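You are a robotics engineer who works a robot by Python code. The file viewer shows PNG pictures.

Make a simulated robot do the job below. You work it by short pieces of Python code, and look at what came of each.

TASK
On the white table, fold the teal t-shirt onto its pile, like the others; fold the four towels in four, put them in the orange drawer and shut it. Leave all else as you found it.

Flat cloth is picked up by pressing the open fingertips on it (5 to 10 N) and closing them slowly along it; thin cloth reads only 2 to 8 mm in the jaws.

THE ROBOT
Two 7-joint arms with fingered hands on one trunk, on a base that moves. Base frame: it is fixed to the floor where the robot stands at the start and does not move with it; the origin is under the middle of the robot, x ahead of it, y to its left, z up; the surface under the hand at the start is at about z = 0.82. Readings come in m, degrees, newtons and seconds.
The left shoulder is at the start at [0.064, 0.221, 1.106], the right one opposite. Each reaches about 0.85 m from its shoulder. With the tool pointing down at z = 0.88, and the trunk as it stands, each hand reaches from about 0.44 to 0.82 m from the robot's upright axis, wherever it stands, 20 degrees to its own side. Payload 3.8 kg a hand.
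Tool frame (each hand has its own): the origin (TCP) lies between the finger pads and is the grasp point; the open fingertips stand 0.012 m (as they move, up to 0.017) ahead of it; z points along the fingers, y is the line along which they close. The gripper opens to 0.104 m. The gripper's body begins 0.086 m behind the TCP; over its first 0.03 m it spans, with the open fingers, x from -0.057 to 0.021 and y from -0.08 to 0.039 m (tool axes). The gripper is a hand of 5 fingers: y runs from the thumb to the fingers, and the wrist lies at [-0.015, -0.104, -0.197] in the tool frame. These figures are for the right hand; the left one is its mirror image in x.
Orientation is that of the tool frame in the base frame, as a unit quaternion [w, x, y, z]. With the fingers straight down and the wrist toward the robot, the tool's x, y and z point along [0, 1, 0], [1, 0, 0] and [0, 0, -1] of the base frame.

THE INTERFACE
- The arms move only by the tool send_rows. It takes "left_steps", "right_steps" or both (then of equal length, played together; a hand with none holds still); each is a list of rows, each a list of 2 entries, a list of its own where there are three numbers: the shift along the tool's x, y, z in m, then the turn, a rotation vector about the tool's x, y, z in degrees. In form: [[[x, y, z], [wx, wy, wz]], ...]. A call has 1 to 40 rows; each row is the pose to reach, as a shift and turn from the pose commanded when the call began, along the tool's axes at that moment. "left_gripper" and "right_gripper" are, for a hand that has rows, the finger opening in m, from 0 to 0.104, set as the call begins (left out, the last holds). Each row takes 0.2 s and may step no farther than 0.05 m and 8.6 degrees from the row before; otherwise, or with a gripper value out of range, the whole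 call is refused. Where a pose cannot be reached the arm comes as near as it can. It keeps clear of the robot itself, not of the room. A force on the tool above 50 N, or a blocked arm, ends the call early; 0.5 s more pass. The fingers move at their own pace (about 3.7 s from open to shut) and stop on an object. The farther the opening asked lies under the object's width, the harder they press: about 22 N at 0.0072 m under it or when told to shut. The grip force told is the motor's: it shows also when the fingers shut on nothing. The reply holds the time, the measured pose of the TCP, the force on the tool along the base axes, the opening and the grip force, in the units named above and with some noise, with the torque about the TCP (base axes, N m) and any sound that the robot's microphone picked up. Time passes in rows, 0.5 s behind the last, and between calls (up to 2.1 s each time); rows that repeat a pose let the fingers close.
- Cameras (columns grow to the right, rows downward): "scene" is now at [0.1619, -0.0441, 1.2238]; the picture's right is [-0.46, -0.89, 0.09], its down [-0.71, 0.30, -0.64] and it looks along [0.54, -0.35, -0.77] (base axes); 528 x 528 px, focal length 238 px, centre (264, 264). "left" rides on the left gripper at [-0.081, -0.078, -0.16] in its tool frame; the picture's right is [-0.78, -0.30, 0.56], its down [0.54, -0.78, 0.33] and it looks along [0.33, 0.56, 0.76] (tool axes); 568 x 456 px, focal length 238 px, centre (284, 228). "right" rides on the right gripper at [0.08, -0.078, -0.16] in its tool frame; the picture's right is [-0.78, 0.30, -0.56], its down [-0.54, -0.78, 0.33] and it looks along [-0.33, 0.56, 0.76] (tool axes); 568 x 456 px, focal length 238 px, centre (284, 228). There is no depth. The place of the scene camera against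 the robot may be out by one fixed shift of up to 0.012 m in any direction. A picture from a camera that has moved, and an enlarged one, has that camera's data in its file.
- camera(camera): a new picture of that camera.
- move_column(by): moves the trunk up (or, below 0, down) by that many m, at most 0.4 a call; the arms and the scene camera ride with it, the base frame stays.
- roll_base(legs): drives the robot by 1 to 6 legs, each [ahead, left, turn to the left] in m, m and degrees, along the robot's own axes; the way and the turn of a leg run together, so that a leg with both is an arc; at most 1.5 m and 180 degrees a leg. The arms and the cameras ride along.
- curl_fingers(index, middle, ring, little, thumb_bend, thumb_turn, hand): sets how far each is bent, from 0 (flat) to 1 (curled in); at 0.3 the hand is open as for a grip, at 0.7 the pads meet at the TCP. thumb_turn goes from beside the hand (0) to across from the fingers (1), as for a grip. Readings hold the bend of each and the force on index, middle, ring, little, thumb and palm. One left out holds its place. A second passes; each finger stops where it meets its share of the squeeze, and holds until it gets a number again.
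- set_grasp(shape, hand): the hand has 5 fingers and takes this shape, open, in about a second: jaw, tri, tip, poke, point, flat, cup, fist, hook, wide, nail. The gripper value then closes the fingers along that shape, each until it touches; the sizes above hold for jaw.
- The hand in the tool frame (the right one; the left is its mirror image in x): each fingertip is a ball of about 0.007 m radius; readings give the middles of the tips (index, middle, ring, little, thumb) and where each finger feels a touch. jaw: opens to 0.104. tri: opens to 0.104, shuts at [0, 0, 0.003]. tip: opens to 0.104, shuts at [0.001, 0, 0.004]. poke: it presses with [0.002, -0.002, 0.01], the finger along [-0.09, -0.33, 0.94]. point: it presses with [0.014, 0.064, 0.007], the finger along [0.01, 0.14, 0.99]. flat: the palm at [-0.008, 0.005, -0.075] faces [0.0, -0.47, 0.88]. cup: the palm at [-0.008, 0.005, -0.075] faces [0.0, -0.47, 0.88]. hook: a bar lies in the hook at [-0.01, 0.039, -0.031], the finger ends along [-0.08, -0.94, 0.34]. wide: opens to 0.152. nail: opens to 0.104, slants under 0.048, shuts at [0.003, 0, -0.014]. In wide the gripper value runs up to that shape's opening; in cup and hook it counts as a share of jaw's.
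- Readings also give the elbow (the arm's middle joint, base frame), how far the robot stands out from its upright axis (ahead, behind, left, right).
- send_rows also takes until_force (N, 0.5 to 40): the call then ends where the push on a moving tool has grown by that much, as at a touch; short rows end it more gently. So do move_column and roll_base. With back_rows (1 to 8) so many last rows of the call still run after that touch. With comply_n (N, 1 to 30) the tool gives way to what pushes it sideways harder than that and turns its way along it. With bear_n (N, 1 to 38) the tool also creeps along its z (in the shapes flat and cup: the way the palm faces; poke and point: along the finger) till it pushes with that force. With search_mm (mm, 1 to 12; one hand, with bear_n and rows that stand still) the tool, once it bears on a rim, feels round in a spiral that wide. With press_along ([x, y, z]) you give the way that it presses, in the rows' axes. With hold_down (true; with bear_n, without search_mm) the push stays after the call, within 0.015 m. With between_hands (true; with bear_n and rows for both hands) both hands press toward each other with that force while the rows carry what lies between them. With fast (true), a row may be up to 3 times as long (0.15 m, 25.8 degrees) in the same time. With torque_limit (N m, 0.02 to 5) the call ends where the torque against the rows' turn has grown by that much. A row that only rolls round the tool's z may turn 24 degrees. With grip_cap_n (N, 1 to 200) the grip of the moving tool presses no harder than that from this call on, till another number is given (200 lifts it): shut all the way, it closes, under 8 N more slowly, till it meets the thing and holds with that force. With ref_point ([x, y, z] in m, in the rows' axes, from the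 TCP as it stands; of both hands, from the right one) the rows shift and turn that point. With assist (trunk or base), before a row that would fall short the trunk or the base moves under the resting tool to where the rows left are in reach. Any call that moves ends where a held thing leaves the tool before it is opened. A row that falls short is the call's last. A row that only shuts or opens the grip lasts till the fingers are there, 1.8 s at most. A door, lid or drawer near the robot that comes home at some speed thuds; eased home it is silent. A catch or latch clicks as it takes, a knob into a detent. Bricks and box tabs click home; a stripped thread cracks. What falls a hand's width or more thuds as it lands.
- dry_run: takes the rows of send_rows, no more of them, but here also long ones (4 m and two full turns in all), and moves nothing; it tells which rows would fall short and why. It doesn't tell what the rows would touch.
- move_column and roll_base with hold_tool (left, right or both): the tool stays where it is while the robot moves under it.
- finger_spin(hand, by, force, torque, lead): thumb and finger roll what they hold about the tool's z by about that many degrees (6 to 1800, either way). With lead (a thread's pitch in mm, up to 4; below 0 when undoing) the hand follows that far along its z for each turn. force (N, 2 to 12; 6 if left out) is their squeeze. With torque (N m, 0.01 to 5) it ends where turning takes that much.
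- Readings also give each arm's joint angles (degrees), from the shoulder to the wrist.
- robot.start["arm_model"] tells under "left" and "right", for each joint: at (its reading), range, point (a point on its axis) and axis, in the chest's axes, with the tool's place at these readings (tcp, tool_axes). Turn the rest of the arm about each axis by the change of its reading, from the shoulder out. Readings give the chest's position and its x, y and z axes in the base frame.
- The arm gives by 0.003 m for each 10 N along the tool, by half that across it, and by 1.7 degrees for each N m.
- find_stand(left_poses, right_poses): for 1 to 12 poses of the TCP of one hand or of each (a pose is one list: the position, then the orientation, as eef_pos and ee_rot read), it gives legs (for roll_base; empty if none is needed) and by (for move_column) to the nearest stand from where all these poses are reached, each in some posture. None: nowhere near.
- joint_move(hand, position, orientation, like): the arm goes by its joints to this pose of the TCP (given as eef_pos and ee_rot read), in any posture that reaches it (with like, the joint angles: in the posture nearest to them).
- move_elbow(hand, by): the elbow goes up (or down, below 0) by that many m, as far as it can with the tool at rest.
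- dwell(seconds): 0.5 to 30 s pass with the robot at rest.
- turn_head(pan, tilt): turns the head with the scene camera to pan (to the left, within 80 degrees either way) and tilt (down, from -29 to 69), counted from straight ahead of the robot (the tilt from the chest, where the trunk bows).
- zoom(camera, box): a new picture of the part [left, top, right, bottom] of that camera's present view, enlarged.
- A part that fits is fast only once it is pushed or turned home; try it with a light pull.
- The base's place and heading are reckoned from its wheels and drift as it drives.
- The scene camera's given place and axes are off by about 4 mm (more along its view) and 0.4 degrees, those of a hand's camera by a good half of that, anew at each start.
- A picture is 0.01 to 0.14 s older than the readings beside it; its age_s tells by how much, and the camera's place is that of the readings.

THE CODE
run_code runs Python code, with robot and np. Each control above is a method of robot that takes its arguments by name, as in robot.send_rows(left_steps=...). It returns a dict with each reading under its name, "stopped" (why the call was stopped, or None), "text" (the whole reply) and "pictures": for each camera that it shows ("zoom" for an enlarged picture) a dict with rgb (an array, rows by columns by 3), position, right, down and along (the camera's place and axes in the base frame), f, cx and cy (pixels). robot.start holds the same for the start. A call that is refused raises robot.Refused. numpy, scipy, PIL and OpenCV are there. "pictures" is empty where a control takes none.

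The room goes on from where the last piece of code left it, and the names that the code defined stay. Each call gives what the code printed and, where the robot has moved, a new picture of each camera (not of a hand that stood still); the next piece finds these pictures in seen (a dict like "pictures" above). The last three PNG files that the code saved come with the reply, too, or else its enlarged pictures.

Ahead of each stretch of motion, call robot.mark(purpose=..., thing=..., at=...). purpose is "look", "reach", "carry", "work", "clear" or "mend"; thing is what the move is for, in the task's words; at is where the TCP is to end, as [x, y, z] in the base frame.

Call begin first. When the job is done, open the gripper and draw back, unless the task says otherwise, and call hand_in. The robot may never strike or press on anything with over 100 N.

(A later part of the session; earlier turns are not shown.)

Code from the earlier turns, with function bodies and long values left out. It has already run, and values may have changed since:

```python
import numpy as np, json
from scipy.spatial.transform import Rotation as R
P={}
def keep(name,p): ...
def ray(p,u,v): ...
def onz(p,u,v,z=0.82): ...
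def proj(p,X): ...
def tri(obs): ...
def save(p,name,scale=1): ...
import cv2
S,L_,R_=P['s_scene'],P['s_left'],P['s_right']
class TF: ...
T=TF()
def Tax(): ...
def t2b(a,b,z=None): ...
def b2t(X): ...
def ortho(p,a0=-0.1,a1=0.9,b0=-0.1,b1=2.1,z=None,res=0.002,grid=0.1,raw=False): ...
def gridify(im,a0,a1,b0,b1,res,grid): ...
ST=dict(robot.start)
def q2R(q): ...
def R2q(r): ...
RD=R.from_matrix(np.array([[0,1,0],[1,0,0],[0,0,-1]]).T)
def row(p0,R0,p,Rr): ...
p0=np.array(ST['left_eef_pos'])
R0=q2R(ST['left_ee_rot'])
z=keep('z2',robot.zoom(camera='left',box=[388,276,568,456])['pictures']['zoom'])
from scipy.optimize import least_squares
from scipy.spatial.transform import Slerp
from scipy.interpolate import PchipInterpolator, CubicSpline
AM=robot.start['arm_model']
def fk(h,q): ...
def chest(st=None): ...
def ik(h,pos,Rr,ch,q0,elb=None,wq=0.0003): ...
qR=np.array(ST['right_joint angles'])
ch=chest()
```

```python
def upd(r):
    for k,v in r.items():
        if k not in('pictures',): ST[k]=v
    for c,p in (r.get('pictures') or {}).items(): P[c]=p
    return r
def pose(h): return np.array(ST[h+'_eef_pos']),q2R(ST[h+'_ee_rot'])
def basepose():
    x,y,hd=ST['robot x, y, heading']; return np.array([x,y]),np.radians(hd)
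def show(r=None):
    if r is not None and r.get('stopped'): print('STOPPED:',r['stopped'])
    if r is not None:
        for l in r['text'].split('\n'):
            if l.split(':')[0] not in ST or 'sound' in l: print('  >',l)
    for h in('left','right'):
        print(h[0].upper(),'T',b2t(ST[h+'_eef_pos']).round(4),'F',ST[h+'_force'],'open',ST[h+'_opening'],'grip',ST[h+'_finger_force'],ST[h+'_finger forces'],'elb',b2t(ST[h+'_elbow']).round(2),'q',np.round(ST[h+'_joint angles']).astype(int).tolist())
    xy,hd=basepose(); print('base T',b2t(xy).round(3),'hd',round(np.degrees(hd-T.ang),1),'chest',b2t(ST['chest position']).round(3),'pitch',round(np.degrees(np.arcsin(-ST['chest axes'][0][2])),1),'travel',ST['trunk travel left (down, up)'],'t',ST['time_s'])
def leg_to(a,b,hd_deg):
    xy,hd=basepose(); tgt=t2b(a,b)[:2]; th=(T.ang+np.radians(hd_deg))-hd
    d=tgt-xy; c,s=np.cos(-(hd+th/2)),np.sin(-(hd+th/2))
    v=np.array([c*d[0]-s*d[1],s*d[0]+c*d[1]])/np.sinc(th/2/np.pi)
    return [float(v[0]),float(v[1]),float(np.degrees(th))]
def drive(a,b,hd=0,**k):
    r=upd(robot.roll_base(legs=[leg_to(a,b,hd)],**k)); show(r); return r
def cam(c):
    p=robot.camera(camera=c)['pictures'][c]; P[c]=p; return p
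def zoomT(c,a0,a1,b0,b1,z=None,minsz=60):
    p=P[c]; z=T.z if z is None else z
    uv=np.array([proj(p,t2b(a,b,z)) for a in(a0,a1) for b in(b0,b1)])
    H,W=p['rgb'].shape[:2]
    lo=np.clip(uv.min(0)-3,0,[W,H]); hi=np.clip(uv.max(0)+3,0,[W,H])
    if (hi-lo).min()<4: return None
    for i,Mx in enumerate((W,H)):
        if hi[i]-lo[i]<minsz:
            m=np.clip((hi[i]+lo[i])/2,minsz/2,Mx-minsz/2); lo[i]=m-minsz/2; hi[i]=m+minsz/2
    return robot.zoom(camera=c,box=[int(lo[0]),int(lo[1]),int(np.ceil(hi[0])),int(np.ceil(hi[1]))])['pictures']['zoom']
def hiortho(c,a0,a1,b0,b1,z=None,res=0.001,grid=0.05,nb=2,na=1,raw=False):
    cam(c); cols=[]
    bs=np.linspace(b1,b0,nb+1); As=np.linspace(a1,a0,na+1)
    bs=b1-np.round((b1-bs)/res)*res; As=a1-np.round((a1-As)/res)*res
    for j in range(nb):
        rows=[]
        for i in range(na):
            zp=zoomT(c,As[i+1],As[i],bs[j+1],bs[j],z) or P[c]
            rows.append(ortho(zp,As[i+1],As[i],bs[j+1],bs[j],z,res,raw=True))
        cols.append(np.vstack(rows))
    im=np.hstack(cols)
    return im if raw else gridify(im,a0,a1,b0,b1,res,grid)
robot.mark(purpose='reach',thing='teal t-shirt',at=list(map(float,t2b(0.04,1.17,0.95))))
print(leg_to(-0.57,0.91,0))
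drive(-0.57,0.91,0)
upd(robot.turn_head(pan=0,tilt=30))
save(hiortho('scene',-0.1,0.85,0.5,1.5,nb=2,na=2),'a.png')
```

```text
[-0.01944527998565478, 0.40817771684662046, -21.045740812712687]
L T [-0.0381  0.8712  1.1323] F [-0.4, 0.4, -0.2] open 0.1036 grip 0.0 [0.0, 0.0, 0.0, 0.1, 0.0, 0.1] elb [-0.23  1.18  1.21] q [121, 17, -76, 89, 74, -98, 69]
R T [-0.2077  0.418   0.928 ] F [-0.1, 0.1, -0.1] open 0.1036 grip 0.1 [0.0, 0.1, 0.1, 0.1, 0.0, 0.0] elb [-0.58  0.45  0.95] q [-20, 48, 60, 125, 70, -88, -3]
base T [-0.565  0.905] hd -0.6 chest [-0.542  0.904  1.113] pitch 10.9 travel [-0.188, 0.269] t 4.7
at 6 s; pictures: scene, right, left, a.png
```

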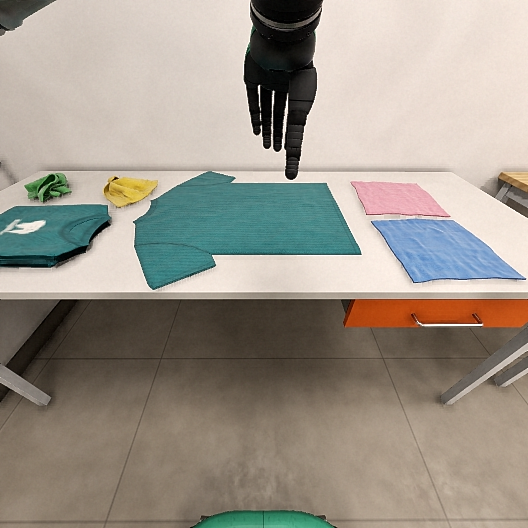

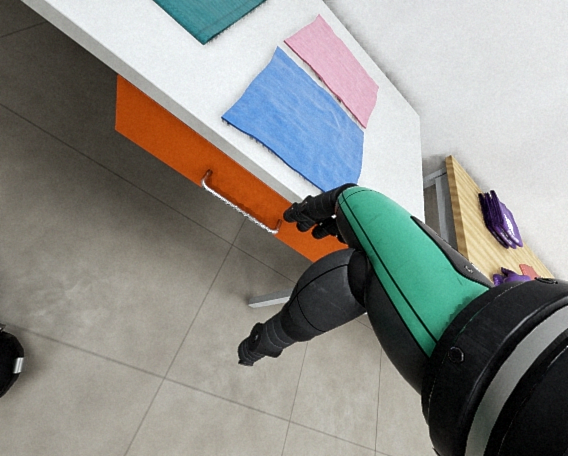

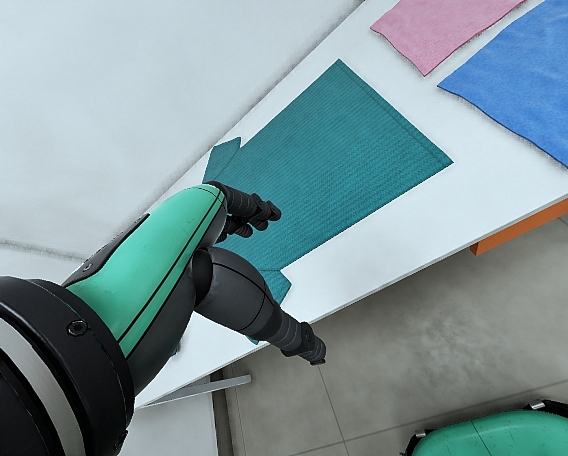

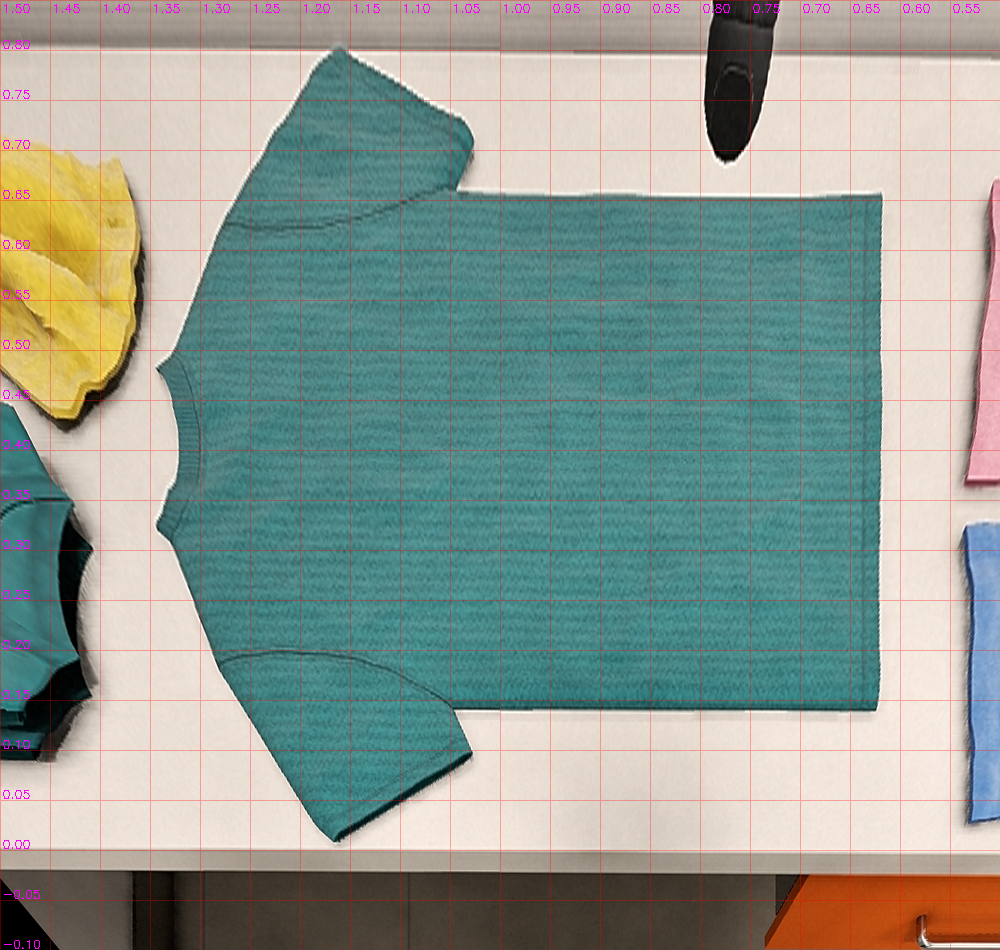

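```python
keep('h2',P['scene'])
z=keep('z_pile2',robot.zoom(camera='scene',box=[0,170,120,290])['pictures']['zoom']); save(z,'a.png',1.5)
z=keep('z_sl',robot.zoom(camera='scene',box=[130,210,220,300])['pictures']['zoom']); save(z,'b.png',1.5)
save(hiortho('left',-0.1,0.85,0.3,1.3,nb=2,na=2),'c.png')
```

```text
at 6 s; pictures: a.png, b.png, c.png
```

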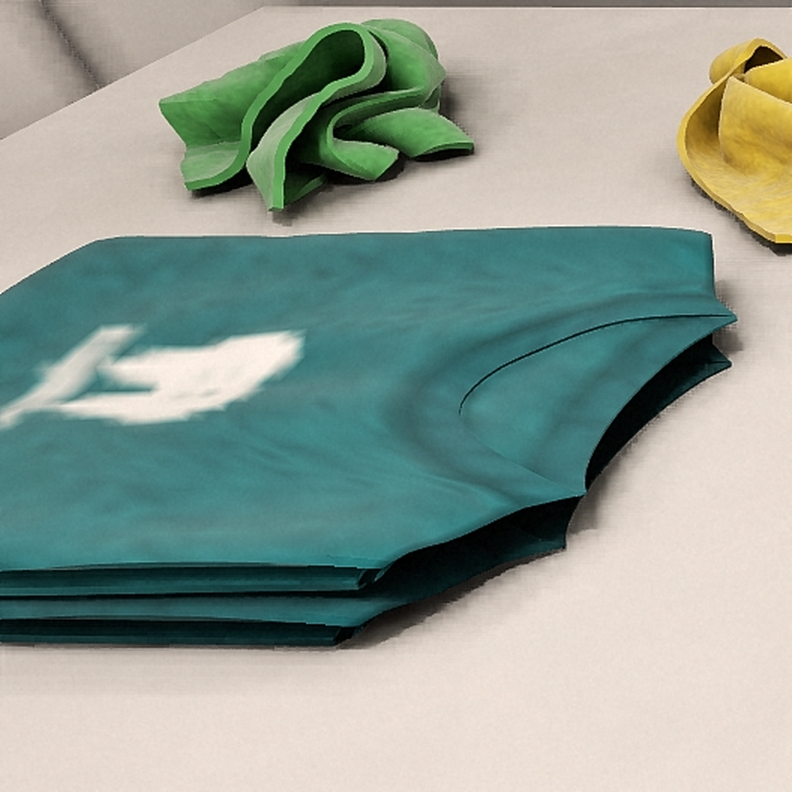

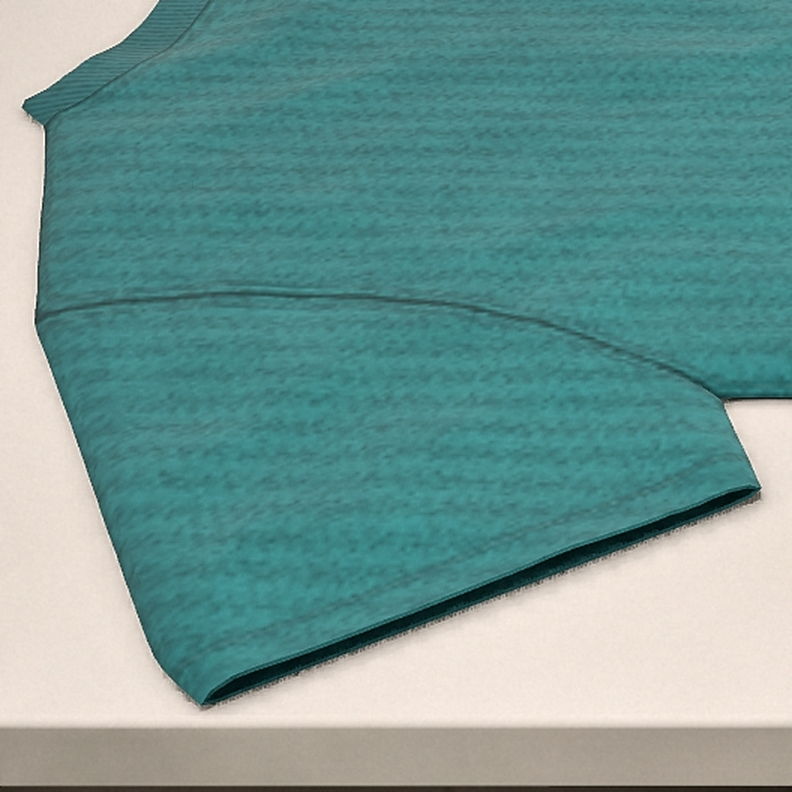

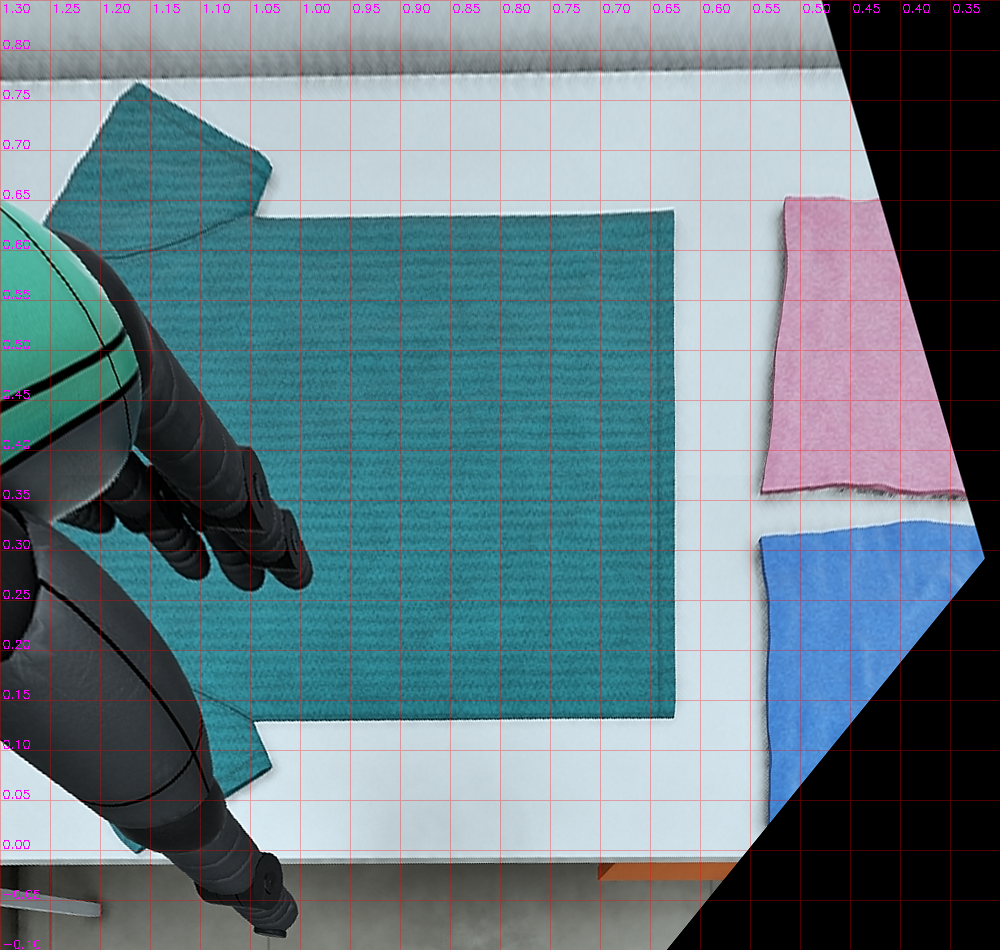

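```python
A,B=P['z_pile'],P['z_pile2']
for n,(u1,v1,u2,v2) in dict(ncol=(457,489,585,494),fcol=(660,404,737,318),fsh=(695,332,711,235),nsh=(310,487,372,575),fl=(400,237,100,240),ncolB=(435,523,566,548),nshB=(283,530,340,640)).items():
    X,e=tri([(A,u1/1.5,v1/1.5),(B,u2/1.5,v2/1.5)]); print(n,b2t(X).round(3),e)
save(ortho(A,0,0.55,1.3,2.0,z=0.865,res=0.001,grid=0.05),'a.png')
save(ortho(B,0,0.55,1.3,2.0,z=0.865,res=0.001,grid=0.05),'b.png')
```

```text
ncol [0.148 1.381 0.851] [array([ 0.3, -0.8]), array([0.1, 1.1])]
fcol [0.296 1.39  0.849] [array([ 0.3, -0.9]), array([0.1, 1. ])]
fsh [0.349 1.421 0.866] [array([ 0.2, -0.7]), array([0.1, 0.8])]
nsh [0.079 1.417 0.864] [array([ 0.1, -0.4]), array([0. , 0.6])]
fl [0.347 1.728 0.865] [array([ 0.3, -1.4]), array([0.5, 1.8])]
ncolB [0.141 1.396 0.829] [array([-0.1,  0.2]), array([-0.1, -0.3])]
nshB [0.071 1.439 0.838] [array([ 0.6, -1.6]), array([0.2, 2.3])]
at 6 s; pictures: a.png, b.png
```

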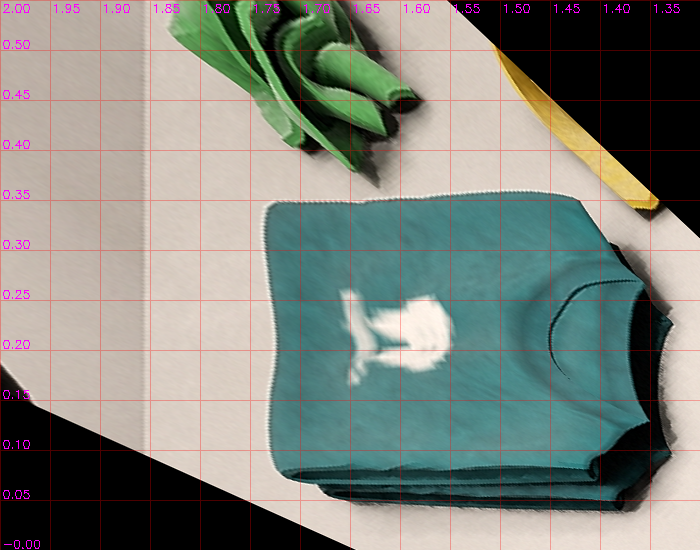

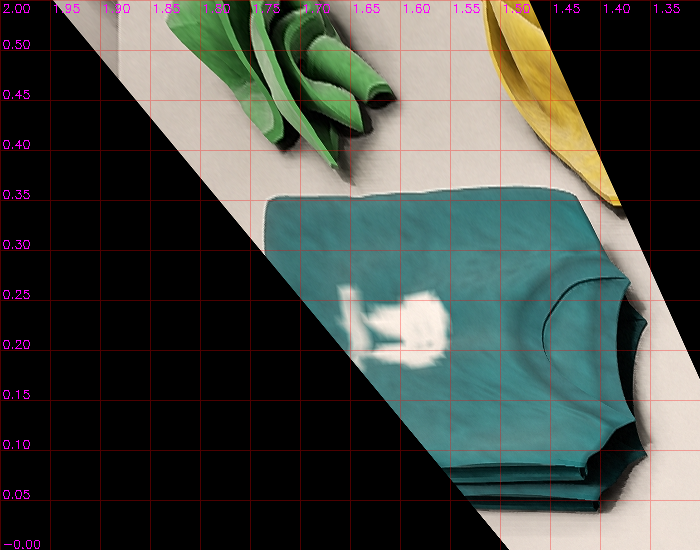

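```python
def Rt(yaw=0,pitch=0,roll=0):
    # yaw: closing direction (thumb->fingers) from table +a, to the left; pitch>0: fingers point toward the fingers' side (forward); roll about the closing line
    return R.from_euler('z',T.ang+np.radians(yaw))*R.from_euler('y',-pitch,degrees=True)*R.from_euler('x',roll,degrees=True)*RD
def W(a,b,h,yaw=0,pitch=0,roll=0): return (t2b(a,b,T.z+h),Rt(yaw,pitch,roll))
def plan(ways,v=0.2,w=38.,ease=0.35,starts=None):
    hs=list(ways); n=len(ways[hs[0]])
    pts={h:[(starts or {}).get(h) or pose(h)]+list(ways[h]) for h in hs}
    seg=[max(max(np.linalg.norm(pts[h][i+1][0]-pts[h][i][0])/v,np.degrees((pts[h][i][1].inv()*pts[h][i+1][1]).magnitude())/w) for h in hs)+1e-4 for i in range(n)]
    tt=np.r_[0,np.cumsum(seg)]
    fp={h:PchipInterpolator(tt,np.array([p[0] for p in pts[h]])) for h in hs}
    fr={h:Slerp(tt,R.concatenate([p[1] for p in pts[h]])) for h in hs}
    ts=np.linspace(0,tt[-1],600)
    c=np.max([np.maximum(np.linalg.norm(np.diff(fp[h](ts),axis=0),axis=1)/v,np.degrees((fr[h](ts[:-1]).inv()*fr[h](ts[1:])).magnitude())/w) for h in hs],axis=0)+1e-9
    s=np.r_[0,np.cumsum(c)]; D=s[-1]; e=min(ease,D); Tt=D+e
    N=max(1,int(np.ceil(Tt/0.2))); t=np.arange(1,N+1)/N*Tt
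    ss=np.where(t<e,t**2/(2*e+1e-9),np.where(t>Tt-e,D-(Tt-t)**2/(2*e+1e-9),t-e/2))
    u=np.clip(np.interp(ss,s,ts),0,tt[-1]); u[-1]=tt[-1]
    return {h:[(fp[h](x),fr[h](x)) for x in u] for h in hs}
def rows_of(h,seq):
    p0,R0=pose(h); return [row(p0,R0,p,r) for p,r in seq]
def ways_of(L,Rr):
    w={}
    if L is not None: w['left']=L if isinstance(L,list) else [L]
    if Rr is not None: w['right']=Rr if isinstance(Rr,list) else [Rr]
    return w
def dry(L=None,Rr=None,v=0.24,quiet=False):
    pl=plan(ways_of(L,Rr),v,42.)
    n=len(next(iter(pl.values()))); idx=np.unique(np.linspace(0,n-1,min(n,40)).round().astype(int))
    r=robot.dry_run(**{h+'_steps':rows_of(h,[pl[h][i] for i in idx]) for h in pl})
    t='\n'.join(l for l in r['text'].split('\n') if 'fingertips at' not in l)
    if not quiet: print('DRY',len(idx),t)
    return 'fall short' not in t
def move(L=None,Rr=None,v=0.2,w=38.,gl=None,gr=None,hold=0,check=True,quiet=False,**k):
    if check and not dry(L,Rr,quiet=True):
        dry(L,Rr); raise RuntimeError('would fall short')
    pl=plan(ways_of(L,Rr),v,w)
    for h in pl: pl[h]+= [pl[h][-1]]*hold
    n=len(next(iter(pl.values()))); nc=int(np.ceil(n/40)); cuts=np.linspace(0,n,nc+1).round().astype(int)
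    for i in range(nc):
        kw={h+'_steps':rows_of(h,pl[h][cuts[i]:cuts[i+1]]) for h in pl}
        if i==0:
            if gl is not None: kw['left_gripper']=gl
            if gr is not None: kw['right_gripper']=gr
        r=upd(robot.send_rows(**kw,**k))
        if r['stopped']: break
    if not quiet or r['stopped']: show(r)
    return r
def mark(purpose,thing,a,b,h): robot.mark(purpose=purpose,thing=thing,at=[round(float(x),3) for x in t2b(a,b,T.z+h)])
Lw=[W(0.0,1.05,0.22),W(0.045,1.16,0.07)]; Rw=[W(-0.02,0.55,0.13),W(0.17,0.65,0.07)]
dry(Lw,Rw)
dry(Lw+[W(0.045,1.16,0.012),W(-0.125,1.16,0.05),W(0.08,1.16,0.17)],Rw+[W(0.17,0.65,0.012),W(0.0,0.65,0.04),W(0.08,0.65,0.08)])
mark('reach','teal t-shirt',0.045,1.16,0.07)
move(Lw,Rw,gl=0.055,gr=0.055)
```

```text
DRY 12 every row is in reach
DRY 22 every row is in reach
L T [0.0451 1.161  0.8902] F [-0.1, -0.1, 0.5] open 0.0544 grip 0.0 [0.1, 0.0, 0.0, 0.0, 0.0, 0.1] elb [-0.33  1.36  1.09] q [94, 60, -85, 100, 61, -62, 46]
R T [0.1694 0.6503 0.8897] F [0.0, -0.3, -0.2] open 0.0544 grip 0.1 [0.1, 0.1, 0.0, 0.2, 0.0, 0.0] elb [-0.25  0.58  1.01] q [74, 24, -35, 58, 35, -72, 13]
base T [-0.565  0.905] hd -0.6 chest [-0.542  0.904  1.113] pitch 10.8 travel [-0.188, 0.269] t 10.3
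at 10 s; pictures: scene, right, left
```

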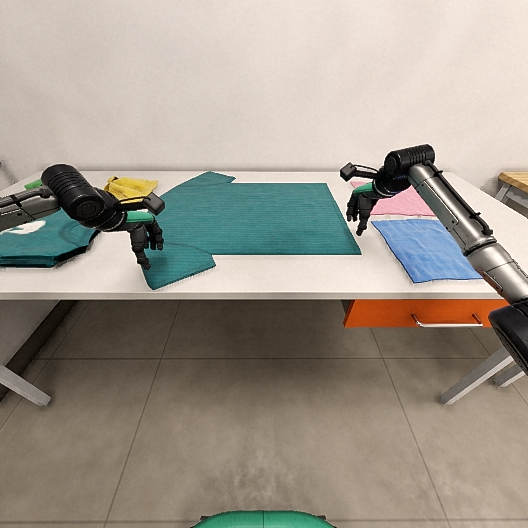

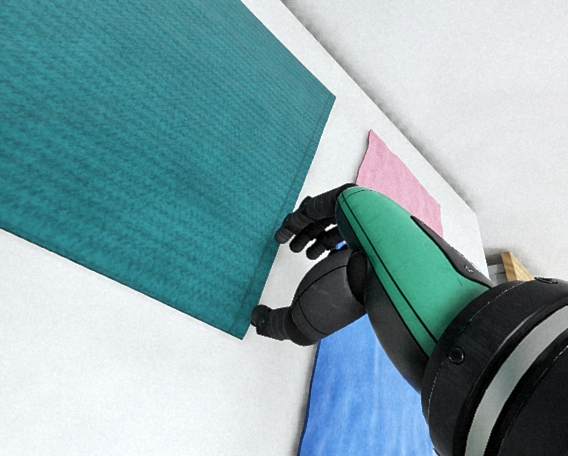

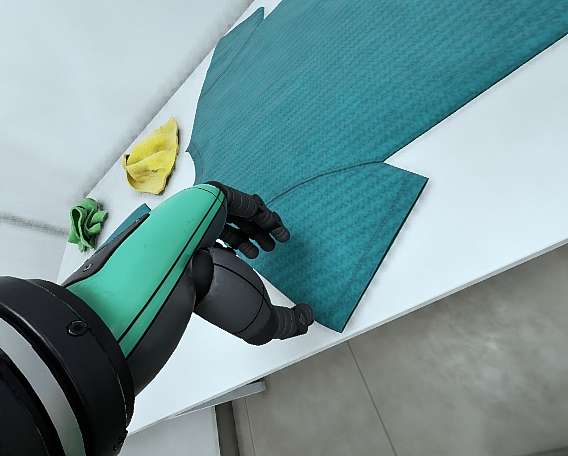

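```python
def tips(h):
    p,r=pose(h); return np.array([b2t(p+r.apply(t)) for t in ST[h+'_fingertips']])
def handview(h,half=0.12,z=None,res=0.0005,c=None,ctr=None):
    t=b2t(pose(h)[0]) if ctr is None else ctr
    a0,a1,b0,b1=[round(x,2) for x in (t[0]-half,t[0]+half,t[1]-half,t[1]+half)]
    im=hiortho(c or h,a0,a1,b0,b1,z,res,grid=0.02,nb=1)
    for tp in tips(h): cv2.circle(im,(int((b1-tp[1])/res),int((a1-tp[0])/res)),int(0.007/res),(255,255,0),1)
    return im
def hcat(ims):
    H=max(i.shape[0] for i in ims); return np.hstack([np.pad(i,((0,H-i.shape[0]),(0,4),(0,0))) for i in ims])
save(hcat([handview('left'),handview('right')]),'a.png')
print(tips('left').round(3),tips('right').round(3))
keep('l1',P['left']);keep('r1',P['right'])
X,e=tri([(P['right'],241,339),(P['s_left'],397,248)]); print(b2t(X),e)
X,e=tri([(P['right'],335,96),(P['s_left'],362,72)]); print(b2t(X),e)
X,e=tri([(P['left'],341,332),(P['h2'],153,290)]); print(b2t(X),e)
X,e=tri([(P['right'],241,339),(P['h2'],361,254.5)]); print(b2t(X),e)
save(hiortho('left',-0.05,0.8,0.9,2.0,nb=2,na=2),'b.png')
```

```text
[[0.079 1.156 0.886]
 [0.08  1.172 0.886]
 [0.08  1.188 0.89 ]
 [0.082 1.204 0.902]
 [0.01  1.161 0.887]] [[0.203 0.657 0.885]
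 [0.205 0.64  0.886]
 [0.204 0.623 0.889]
 [0.207 0.607 0.902]
 [0.134 0.65  0.887]]
[0.12396902 0.63239366 0.83152218] [array([ 2.6, -3.1]), array([-0.2,  1.8])]
[0.62863863 0.63292161 0.81956991] [array([ 0.4, -4.4]), array([2.6, 1.3])]
[-0.00225526  1.16025233  0.83085835] [array([ 1. , -0.9]), array([-0.6,  0. ])]
[0.12005771 0.63605393 0.83652435] [array([-0.1, -0.1]), array([0.1, 0. ])]
at 10 s; pictures: a.png, b.png
```

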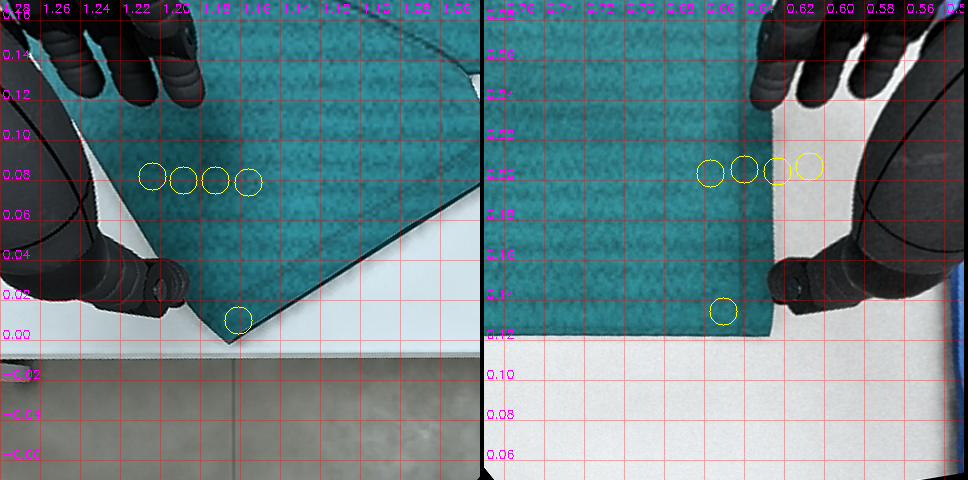

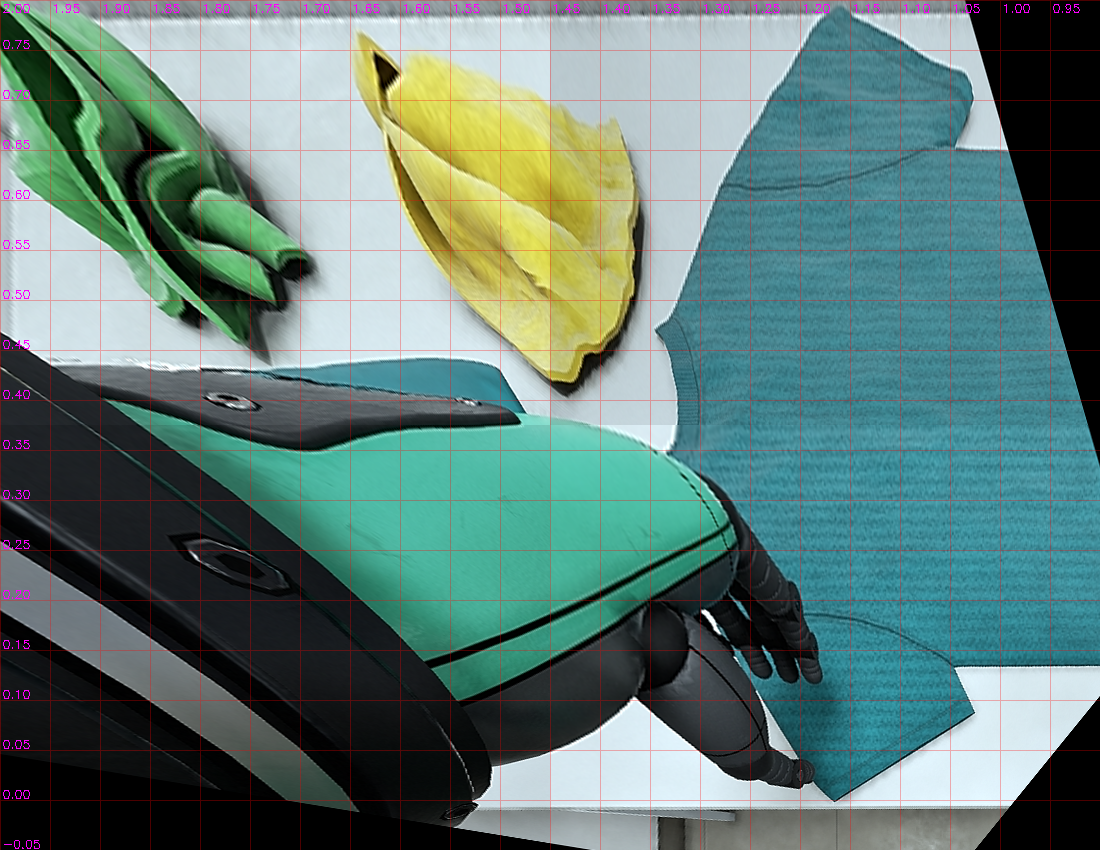

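```python
def still(hs,n,**k):
    kw={h+'_steps':[[[0,0,0],[0,0,0]]]*n for h in hs}
    r=upd(robot.send_rows(**kw,**k)); return r
mark('reach','teal t-shirt',0.046,1.163,0.014)
move(W(0.046,1.162,0.03,pitch=1.5),W(0.169,0.652,0.03,pitch=1.5),v=0.1,quiet=True)
r=still(['left','right'],8,bear_n=6); show(r); print(tips('left').round(4),tips('right').round(4))
print(r['text'])
```

```text
L T [0.0465 1.1609 0.8344] F [-0.6, 0.6, 6.1] open 0.0544 grip 0.0 [0.0, 0.0, 0.1, 0.0, 0.0, 0.1] elb [-0.33  1.36  1.07] q [88, 60, -87, 99, 54, -56, 50]
R T [0.1697 0.6523 0.8312] F [0.2, -0.2, 1.3] open 0.0544 grip 0.0 [0.0, 0.0, 0.0, 0.0, 0.0, 0.0] elb [-0.26  0.58  0.98] q [68, 24, -35, 58, 33, -64, 15]
base T [-0.565  0.905] hd -0.6 chest [-0.543  0.904  1.113] pitch 10.8 travel [-0.188, 0.269] t 13.7
[[0.0804 1.1554 0.8311]
 [0.0813 1.172  0.8309]
 [0.0813 1.188  0.8353]
 [0.0829 1.2037 0.8472]
 [0.0113 1.1605 0.8308]] [[0.2036 0.6584 0.828 ]
 [0.2053 0.6417 0.8291]
 [0.2043 0.6252 0.8317]
 [0.206  0.609  0.8447]
 [0.1347 0.6528 0.827 ]]
time_s: 13.7
left_eef_pos: [0.7193, 0.4168, 0.8344]
left_ee_rot: [0.009, 0.824, 0.566, 0.007]
left_force: [-0.6, 0.6, 6.1]
left_mean force: [-0.29, 0.12, 1.02]
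left_torque: [0.03, 0.11, -0.01]
left_opening: 0.0544
left_finger_force: 0.0
left_shape: jaw
left_bend: [0.49, 0.49, 0.49, 0.49, 0.5, 1.0]
left_finger forces: [0.0, 0.0, 0.1, 0.0, 0.0, 0.1]
left_fingertips: [[-0.0056, 0.0338, 0.0041], [0.011, 0.0347, 0.0043], [0.0271, 0.0348, -0.0001], [0.0428, 0.0367, -0.0119], [-0.0004, -0.0353, 0.0028]]
left_joint angles: [88.2, 59.7, -86.6, 98.8, 53.8, -55.9, 50.2]
left_elbow: [0.4381, 0.739, 1.0702]
right_eef_pos: [0.6516, -0.1021, 0.8312]
right_ee_rot: [0.012, 0.825, 0.565, 0.011]
right_force: [0.2, -0.2, 1.3]
right_mean force: [0.05, -0.08, 0.11]
right_torque: [0.05, 0.03, 0.01]
right_opening: 0.0544
right_finger_force: 0.0
right_shape: jaw
right_bend: [0.49, 0.49, 0.49, 0.49, 0.5, 1.0]
right_finger forces: [0.0, 0.0, 0.0, 0.0, 0.0, 0.0]
right_fingertips: [[0.0061, 0.0338, 0.0043], [-0.0106, 0.0356, 0.0032], [-0.0271, 0.0347, 0.0005], [-0.0432, 0.0369, -0.0125], [0.0004, -0.0351, 0.0031]]
right_joint angles: [67.9, 23.5, -35.1, 57.8, 33.3, -64.4, 14.9]
right_elbow: [0.2231, -0.015, 0.9768]
left joints allow a turn about the tool's z of: [120.0, -140.0]
right joints allow a turn about the tool's z of: [60.0, -40.0]
trunk travel left (down, up): [-0.188, 0.269]
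robot x, y, heading: [0.0565, 0.3972, -21.6]
stands out: [0.8, 0.33, 0.53, 0.4]
chest position: [0.0769, 0.3883, 1.1134]
chest axes: [[0.9146, -0.3584, -0.1872], [0.3649, 0.9311, 0.0002], [0.1742, -0.0685, 0.9823]]
head pan, tilt: [0.0, 29.9]
at 14 s; pictures: scene, right, left
```

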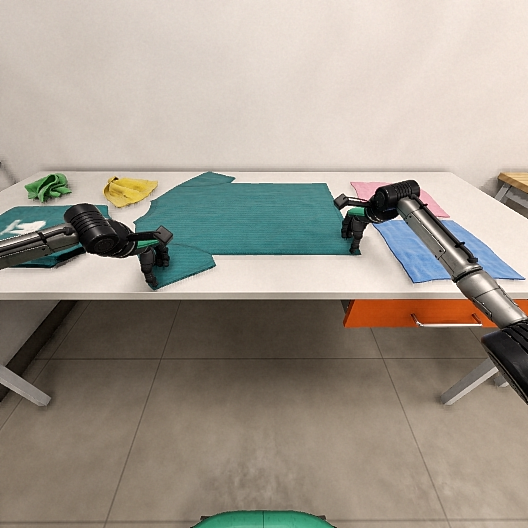

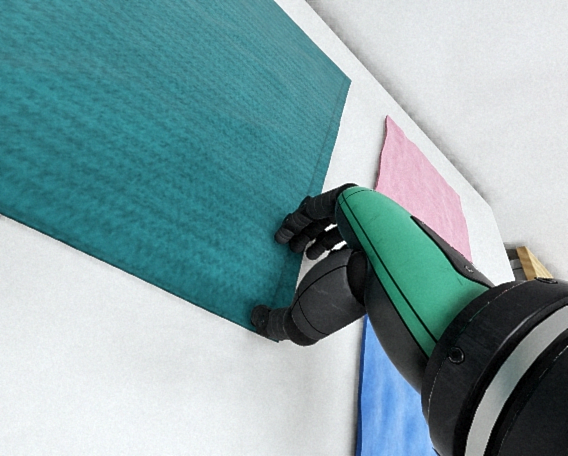

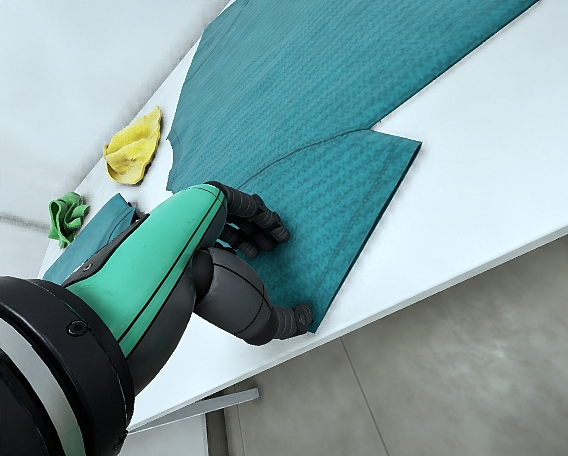

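```python
r=still(['left','right'],4,bear_n=6.5); show(r)
r=still(['left','right'],12,bear_n=6.5,left_gripper=0.0,right_gripper=0.0); show(r)
def hz(h,box=(200,180,380,360)): 
    b=list(box) if h=='right' else [568-box[2],box[1],568-box[0],box[3]]
    return robot.zoom(camera=h,box=b)['pictures']['zoom']['rgb']
save(hcat([hz('left'),hz('right')]),'a.png')
```

```text
L T [0.0462 1.1612 0.8343] F [0.3, -0.1, 4.5] open 0.0544 grip 0.1 [0.0, 0.1, 0.0, 0.1, 0.1, 0.0] elb [-0.33  1.36  1.07] q [88, 60, -87, 99, 54, -56, 50]
R T [0.1706 0.6523 0.8312] F [0.4, -0.7, 6.8] open 0.0559 grip 0.1 [0.1, 0.0, 0.1, 0.1, 0.1, 0.0] elb [-0.26  0.58  0.98] q [68, 23, -35, 57, 33, -64, 15]
base T [-0.565  0.905] hd -0.6 chest [-0.543  0.904  1.113] pitch 10.8 travel [-0.188, 0.269] t 15.0
L T [0.0455 1.1607 0.8347] F [-0.3, -1.0, 6.3] open 0.0 grip 21.4 [0.0, 0.0, 0.0, 0.0, 0.1, 0.1] elb [-0.33  1.36  1.07] q [88, 60, -86, 99, 54, -56, 50]
R T [0.1697 0.6529 0.8313] F [-0.8, 0.6, 6.5] open 0.0 grip 21.1 [0.1, 0.0, 0.0, 0.1, 0.0, 0.1] elb [-0.26  0.58  0.98] q [68, 23, -35, 58, 33, -64, 15]
base T [-0.565  0.905] hd -0.6 chest [-0.544  0.904  1.114] pitch 10.7 travel [-0.188, 0.269] t 19.9
at 20 s; pictures: scene, right, left, a.png
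```

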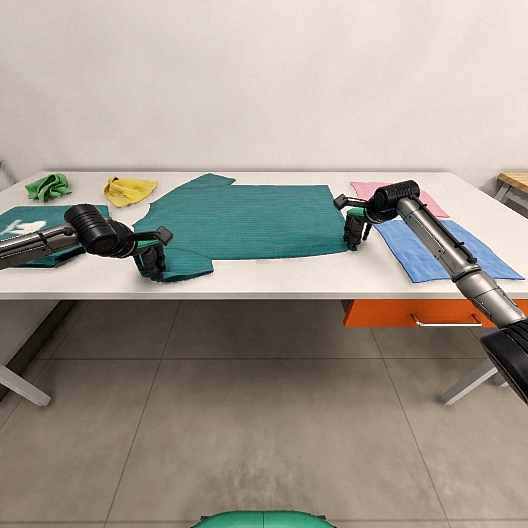

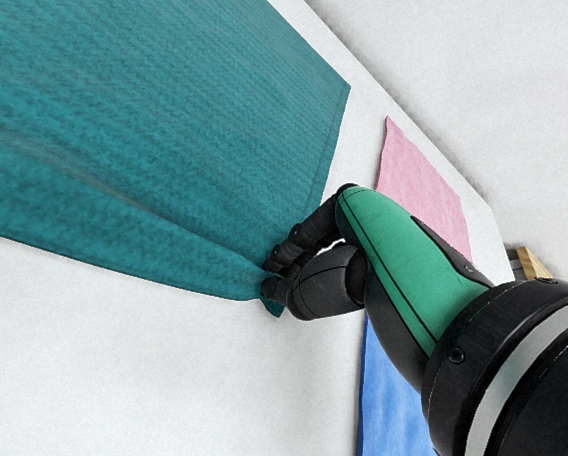

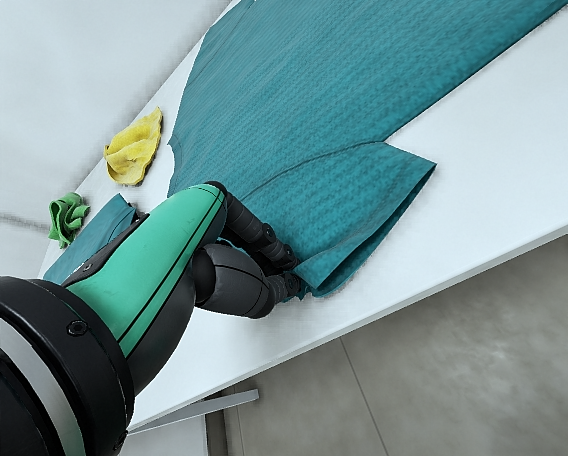

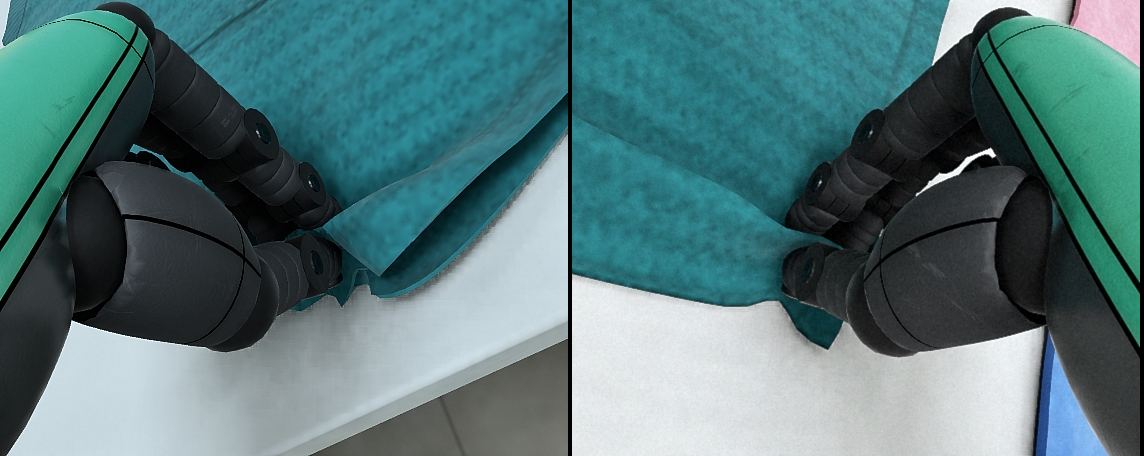

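```python
mark('work','teal t-shirt',-0.1,1.163,0.045)
move([W(0.035,1.163,0.035),W(-0.098,1.165,0.045)],[W(0.158,0.652,0.032),W(0.025,0.650,0.04)],v=0.09)
save(hiortho('scene',-0.2,0.8,0.5,1.5,nb=2,na=2),'a.png')
save(hcat([hz('left'),hz('right')]),'b.png')
```

```text
L T [-0.0978  1.1658  0.8604] F [0.2, -0.4, 0.0] open 0.0 grip 21.8 [0.0, 0.0, 0.0, 0.1, 0.0, 0.0] elb [-0.44  1.41  1.09] q [85, 83, -83, 132, 52, -63, 59]
R T [0.0254 0.6507 0.8559] F [0.4, 0.0, -0.2] open 0.0 grip 22.1 [0.0, 0.1, 0.0, 0.0, 0.0, 0.0] elb [-0.35  0.5   0.94] q [46, 42, -27, 103, 36, -82, 29]
base T [-0.565  0.905] hd -0.6 chest [-0.542  0.904  1.113] pitch 10.8 travel [-0.188, 0.269] t 22.4
at 23 s; pictures: scene, right, left, a.png, b.png
```

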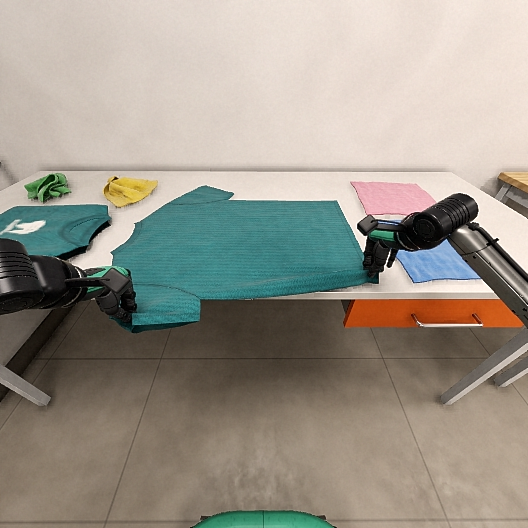

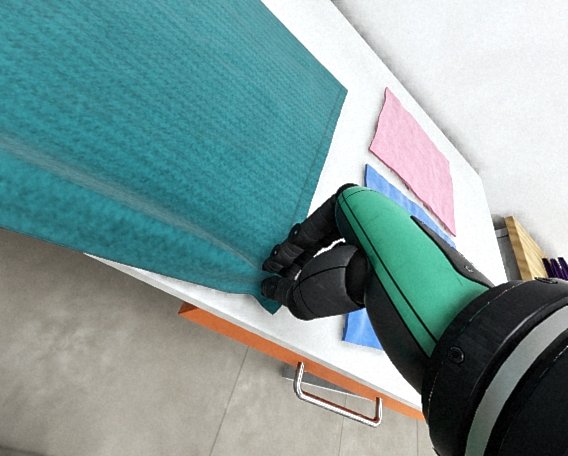

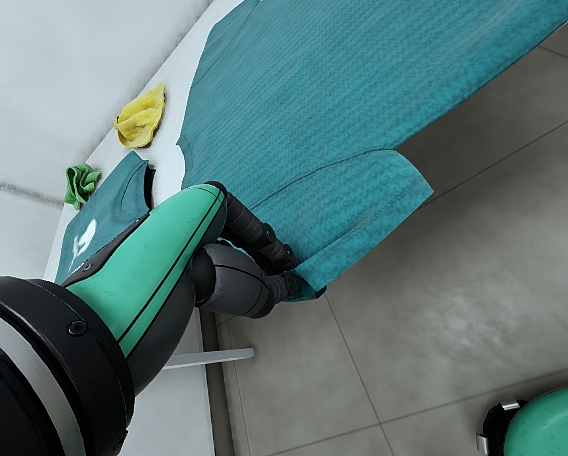

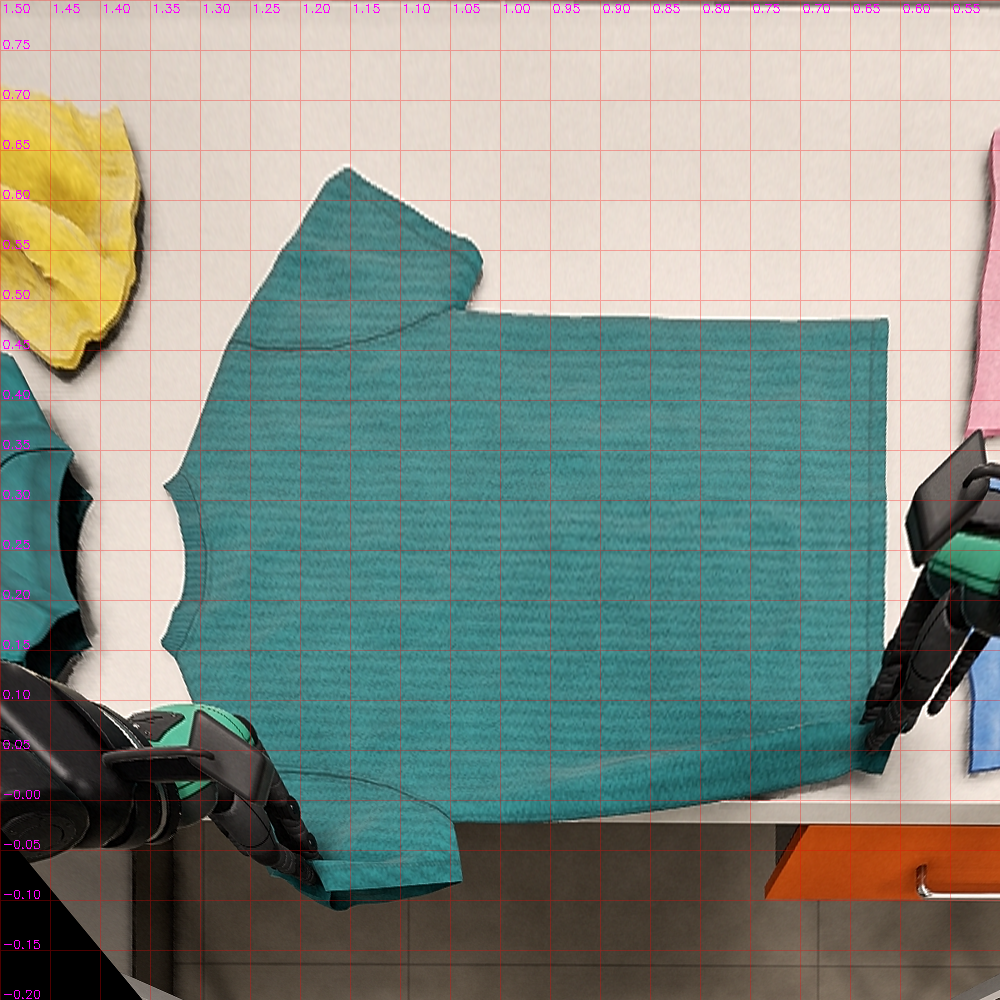

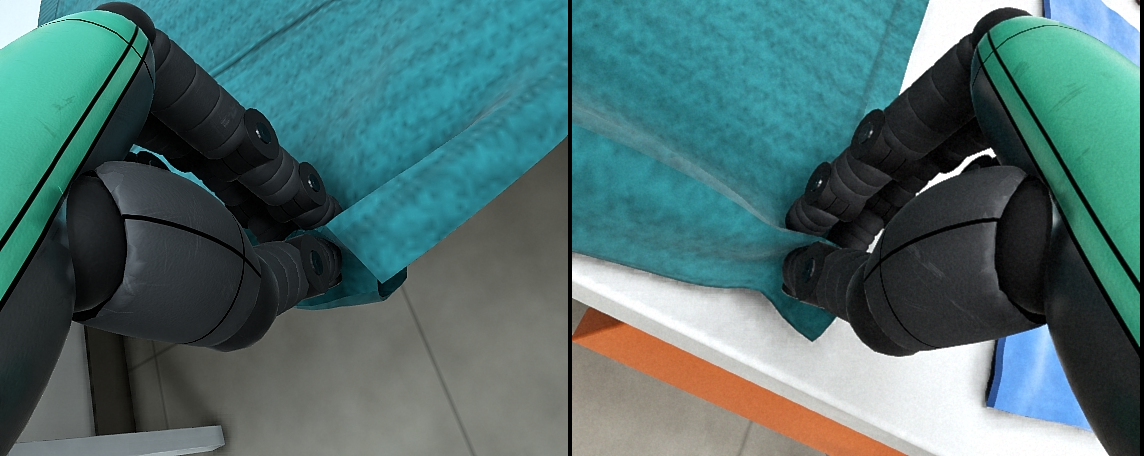

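```python
def chest_at(a,b,hd=0,dz=0,pitch=10.8,fx=0.024):
    th=T.ang+np.radians(hd); p=t2b(a,b,1.113+dz); p[:2]+=fx*np.array([np.cos(th),np.sin(th)])
    return p,(R.from_euler('z',th)*R.from_euler('y',pitch,degrees=True)).as_matrix()
def ikseq(h,items,q=None):
    q=np.array(ST[h+'_joint angles'] if q is None else q,float)
    for ch,(p,r) in items:
        q,e,er,el=ik(h,p,r,ch,q,wq=0.003)
        print(h[0],b2t(p).round(3),q.round(0),round(e,3),round(er,1),'elb',b2t(el).round(2))
    return q
c0=chest()
for h,seq in (('left',[W(-0.02,1.163,0.12,pitch=-10),W(0.075,1.163,0.155,pitch=-25),W(0.17,1.163,0.12,pitch=-42),W(0.235,1.163,0.04,pitch=-50)]),('right',[W(0.05,0.652,0.05,pitch=-10),W(0.078,0.652,0.055,pitch=-25),W(0.10,0.652,0.048,pitch=-42),W(0.115,0.652,0.035,pitch=-50)])):
    ikseq(h,[(c0,seq[0]),(c0,seq[1]),(chest_at(-0.45,0.905),seq[1]),(chest_at(-0.33,0.905),seq[1]),(chest_at(-0.33,0.905),seq[2]),(chest_at(-0.33,0.905),seq[3])])
```

```text
l [-0.02   1.163  0.94 ] [ 96.  64. -77. 107.  72. -79.  43.] 0.0 0.0 elb [-0.35  1.37  1.1 ]
l [0.075 1.163 0.975] [104.  35. -77.  56.  79. -92.  21.] 0.0 0.0 elb [-0.25  1.27  1.13]
l [0.075 1.163 0.975] [101.  56. -75.  95.  84. -95.  38.] 0.0 0.0 elb [-0.2   1.35  1.11]
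l [0.075 1.163 0.975] [101.  75. -73. 123.  90. -96.  48.] 0.0 0.0 elb [-0.16  1.4   1.11]
l [0.17  1.163 0.94 ] [  99.   51.  -79.   85.   91. -103.   35.] 0.0 0.0 elb [-0.06  1.33  1.1 ]
l [0.235 1.163 0.86 ] [  94.   31.  -84.   49.   88. -101.   18.] 0.0 0.0 elb [-0.    1.25  1.08]
r [0.05  0.652 0.87 ] [ 59.  35. -31.  88.  40. -91.  23.] 0.0 0.0 elb [-0.3   0.53  0.96]
r [0.078 0.652 0.875] [ 75.  23. -35.  57.  41. -98.  13.] 0.0 0.0 elb [-0.25  0.58  1.01]
r [0.078 0.652 0.875] [  55.   38.  -26.   97.   48. -109.   26.] 0.0 0.0 elb [-0.2   0.52  0.95]
r [0.078 0.652 0.875] [  33.   49.  -13.  126.   56. -113.   37.] 0.0 0.0 elb [-0.16  0.47  0.93]
r [0.1   0.652 0.868] [  57.   52.  -39.  105.   71. -113.   39.] 0.0 0.0 elb [-0.11  0.47  0.99]
r [0.115 0.652 0.855] [  66.   49.  -50.   93.   76. -113.   36.] 0.0 0.0 elb [-0.08  0.48  1.  ]
at 23 s; pictures: none, as the robot has not moved
```

```python
mark('work','teal t-shirt',0.075,1.163,0.155)
move([W(-0.03,1.163,0.118,pitch=-8),W(0.075,1.163,0.16,pitch=-20)],[W(0.045,0.652,0.05,pitch=-8),W(0.082,0.652,0.062,pitch=-20)],v=0.12)
drive(-0.33,0.905,0,hold_tool='both')
save(robot.zoom(camera='scene',box=[60,130,480,400])['pictures']['zoom'],'a.png',1.6)
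```

```text
L T [0.075  1.1631 0.9808] F [-0.6, -0.5, -0.1] open 0.0 grip 22.0 [0.1, 0.1, 0.0, 0.0, 0.0, 0.0] elb [-0.26  1.29  1.13] q [105, 40, -79, 65, 80, -88, 24]
R T [0.0824 0.6518 0.8819] F [0.1, 0.2, 0.0] open 0.0 grip 22.1 [0.0, 0.0, 0.1, 0.0, 0.0, 0.0] elb [-0.25  0.57  1.  ] q [73, 26, -35, 64, 41, -95, 15]
base T [-0.565  0.905] hd -0.6 chest [-0.542  0.904  1.114] pitch 10.8 travel [-0.188, 0.269] t 25.4
L T [0.0773 1.1643 0.9808] F [0.0, 0.0, -0.3] open 0.0 grip 21.9 [0.0, 0.0, 0.0, 0.0, 0.1, 0.0] elb [-0.18  1.41  1.12] q [102, 78, -73, 127, 88, -93, 49]
R T [0.0861 0.653  0.882 ] F [0.2, 0.0, -0.4] open 0.0 grip 21.6 [0.0, 0.0, 0.0, 0.0, 0.0, 0.0] elb [-0.17  0.45  0.95] q [33, 54, -13, 129, 57, -107, 40]
base T [-0.329  0.904] hd 0.2 chest [-0.304  0.905  1.113] pitch 10.9 travel [-0.188, 0.269] t 30.7
at 31 s; pictures: scene, right, left, a.png
```

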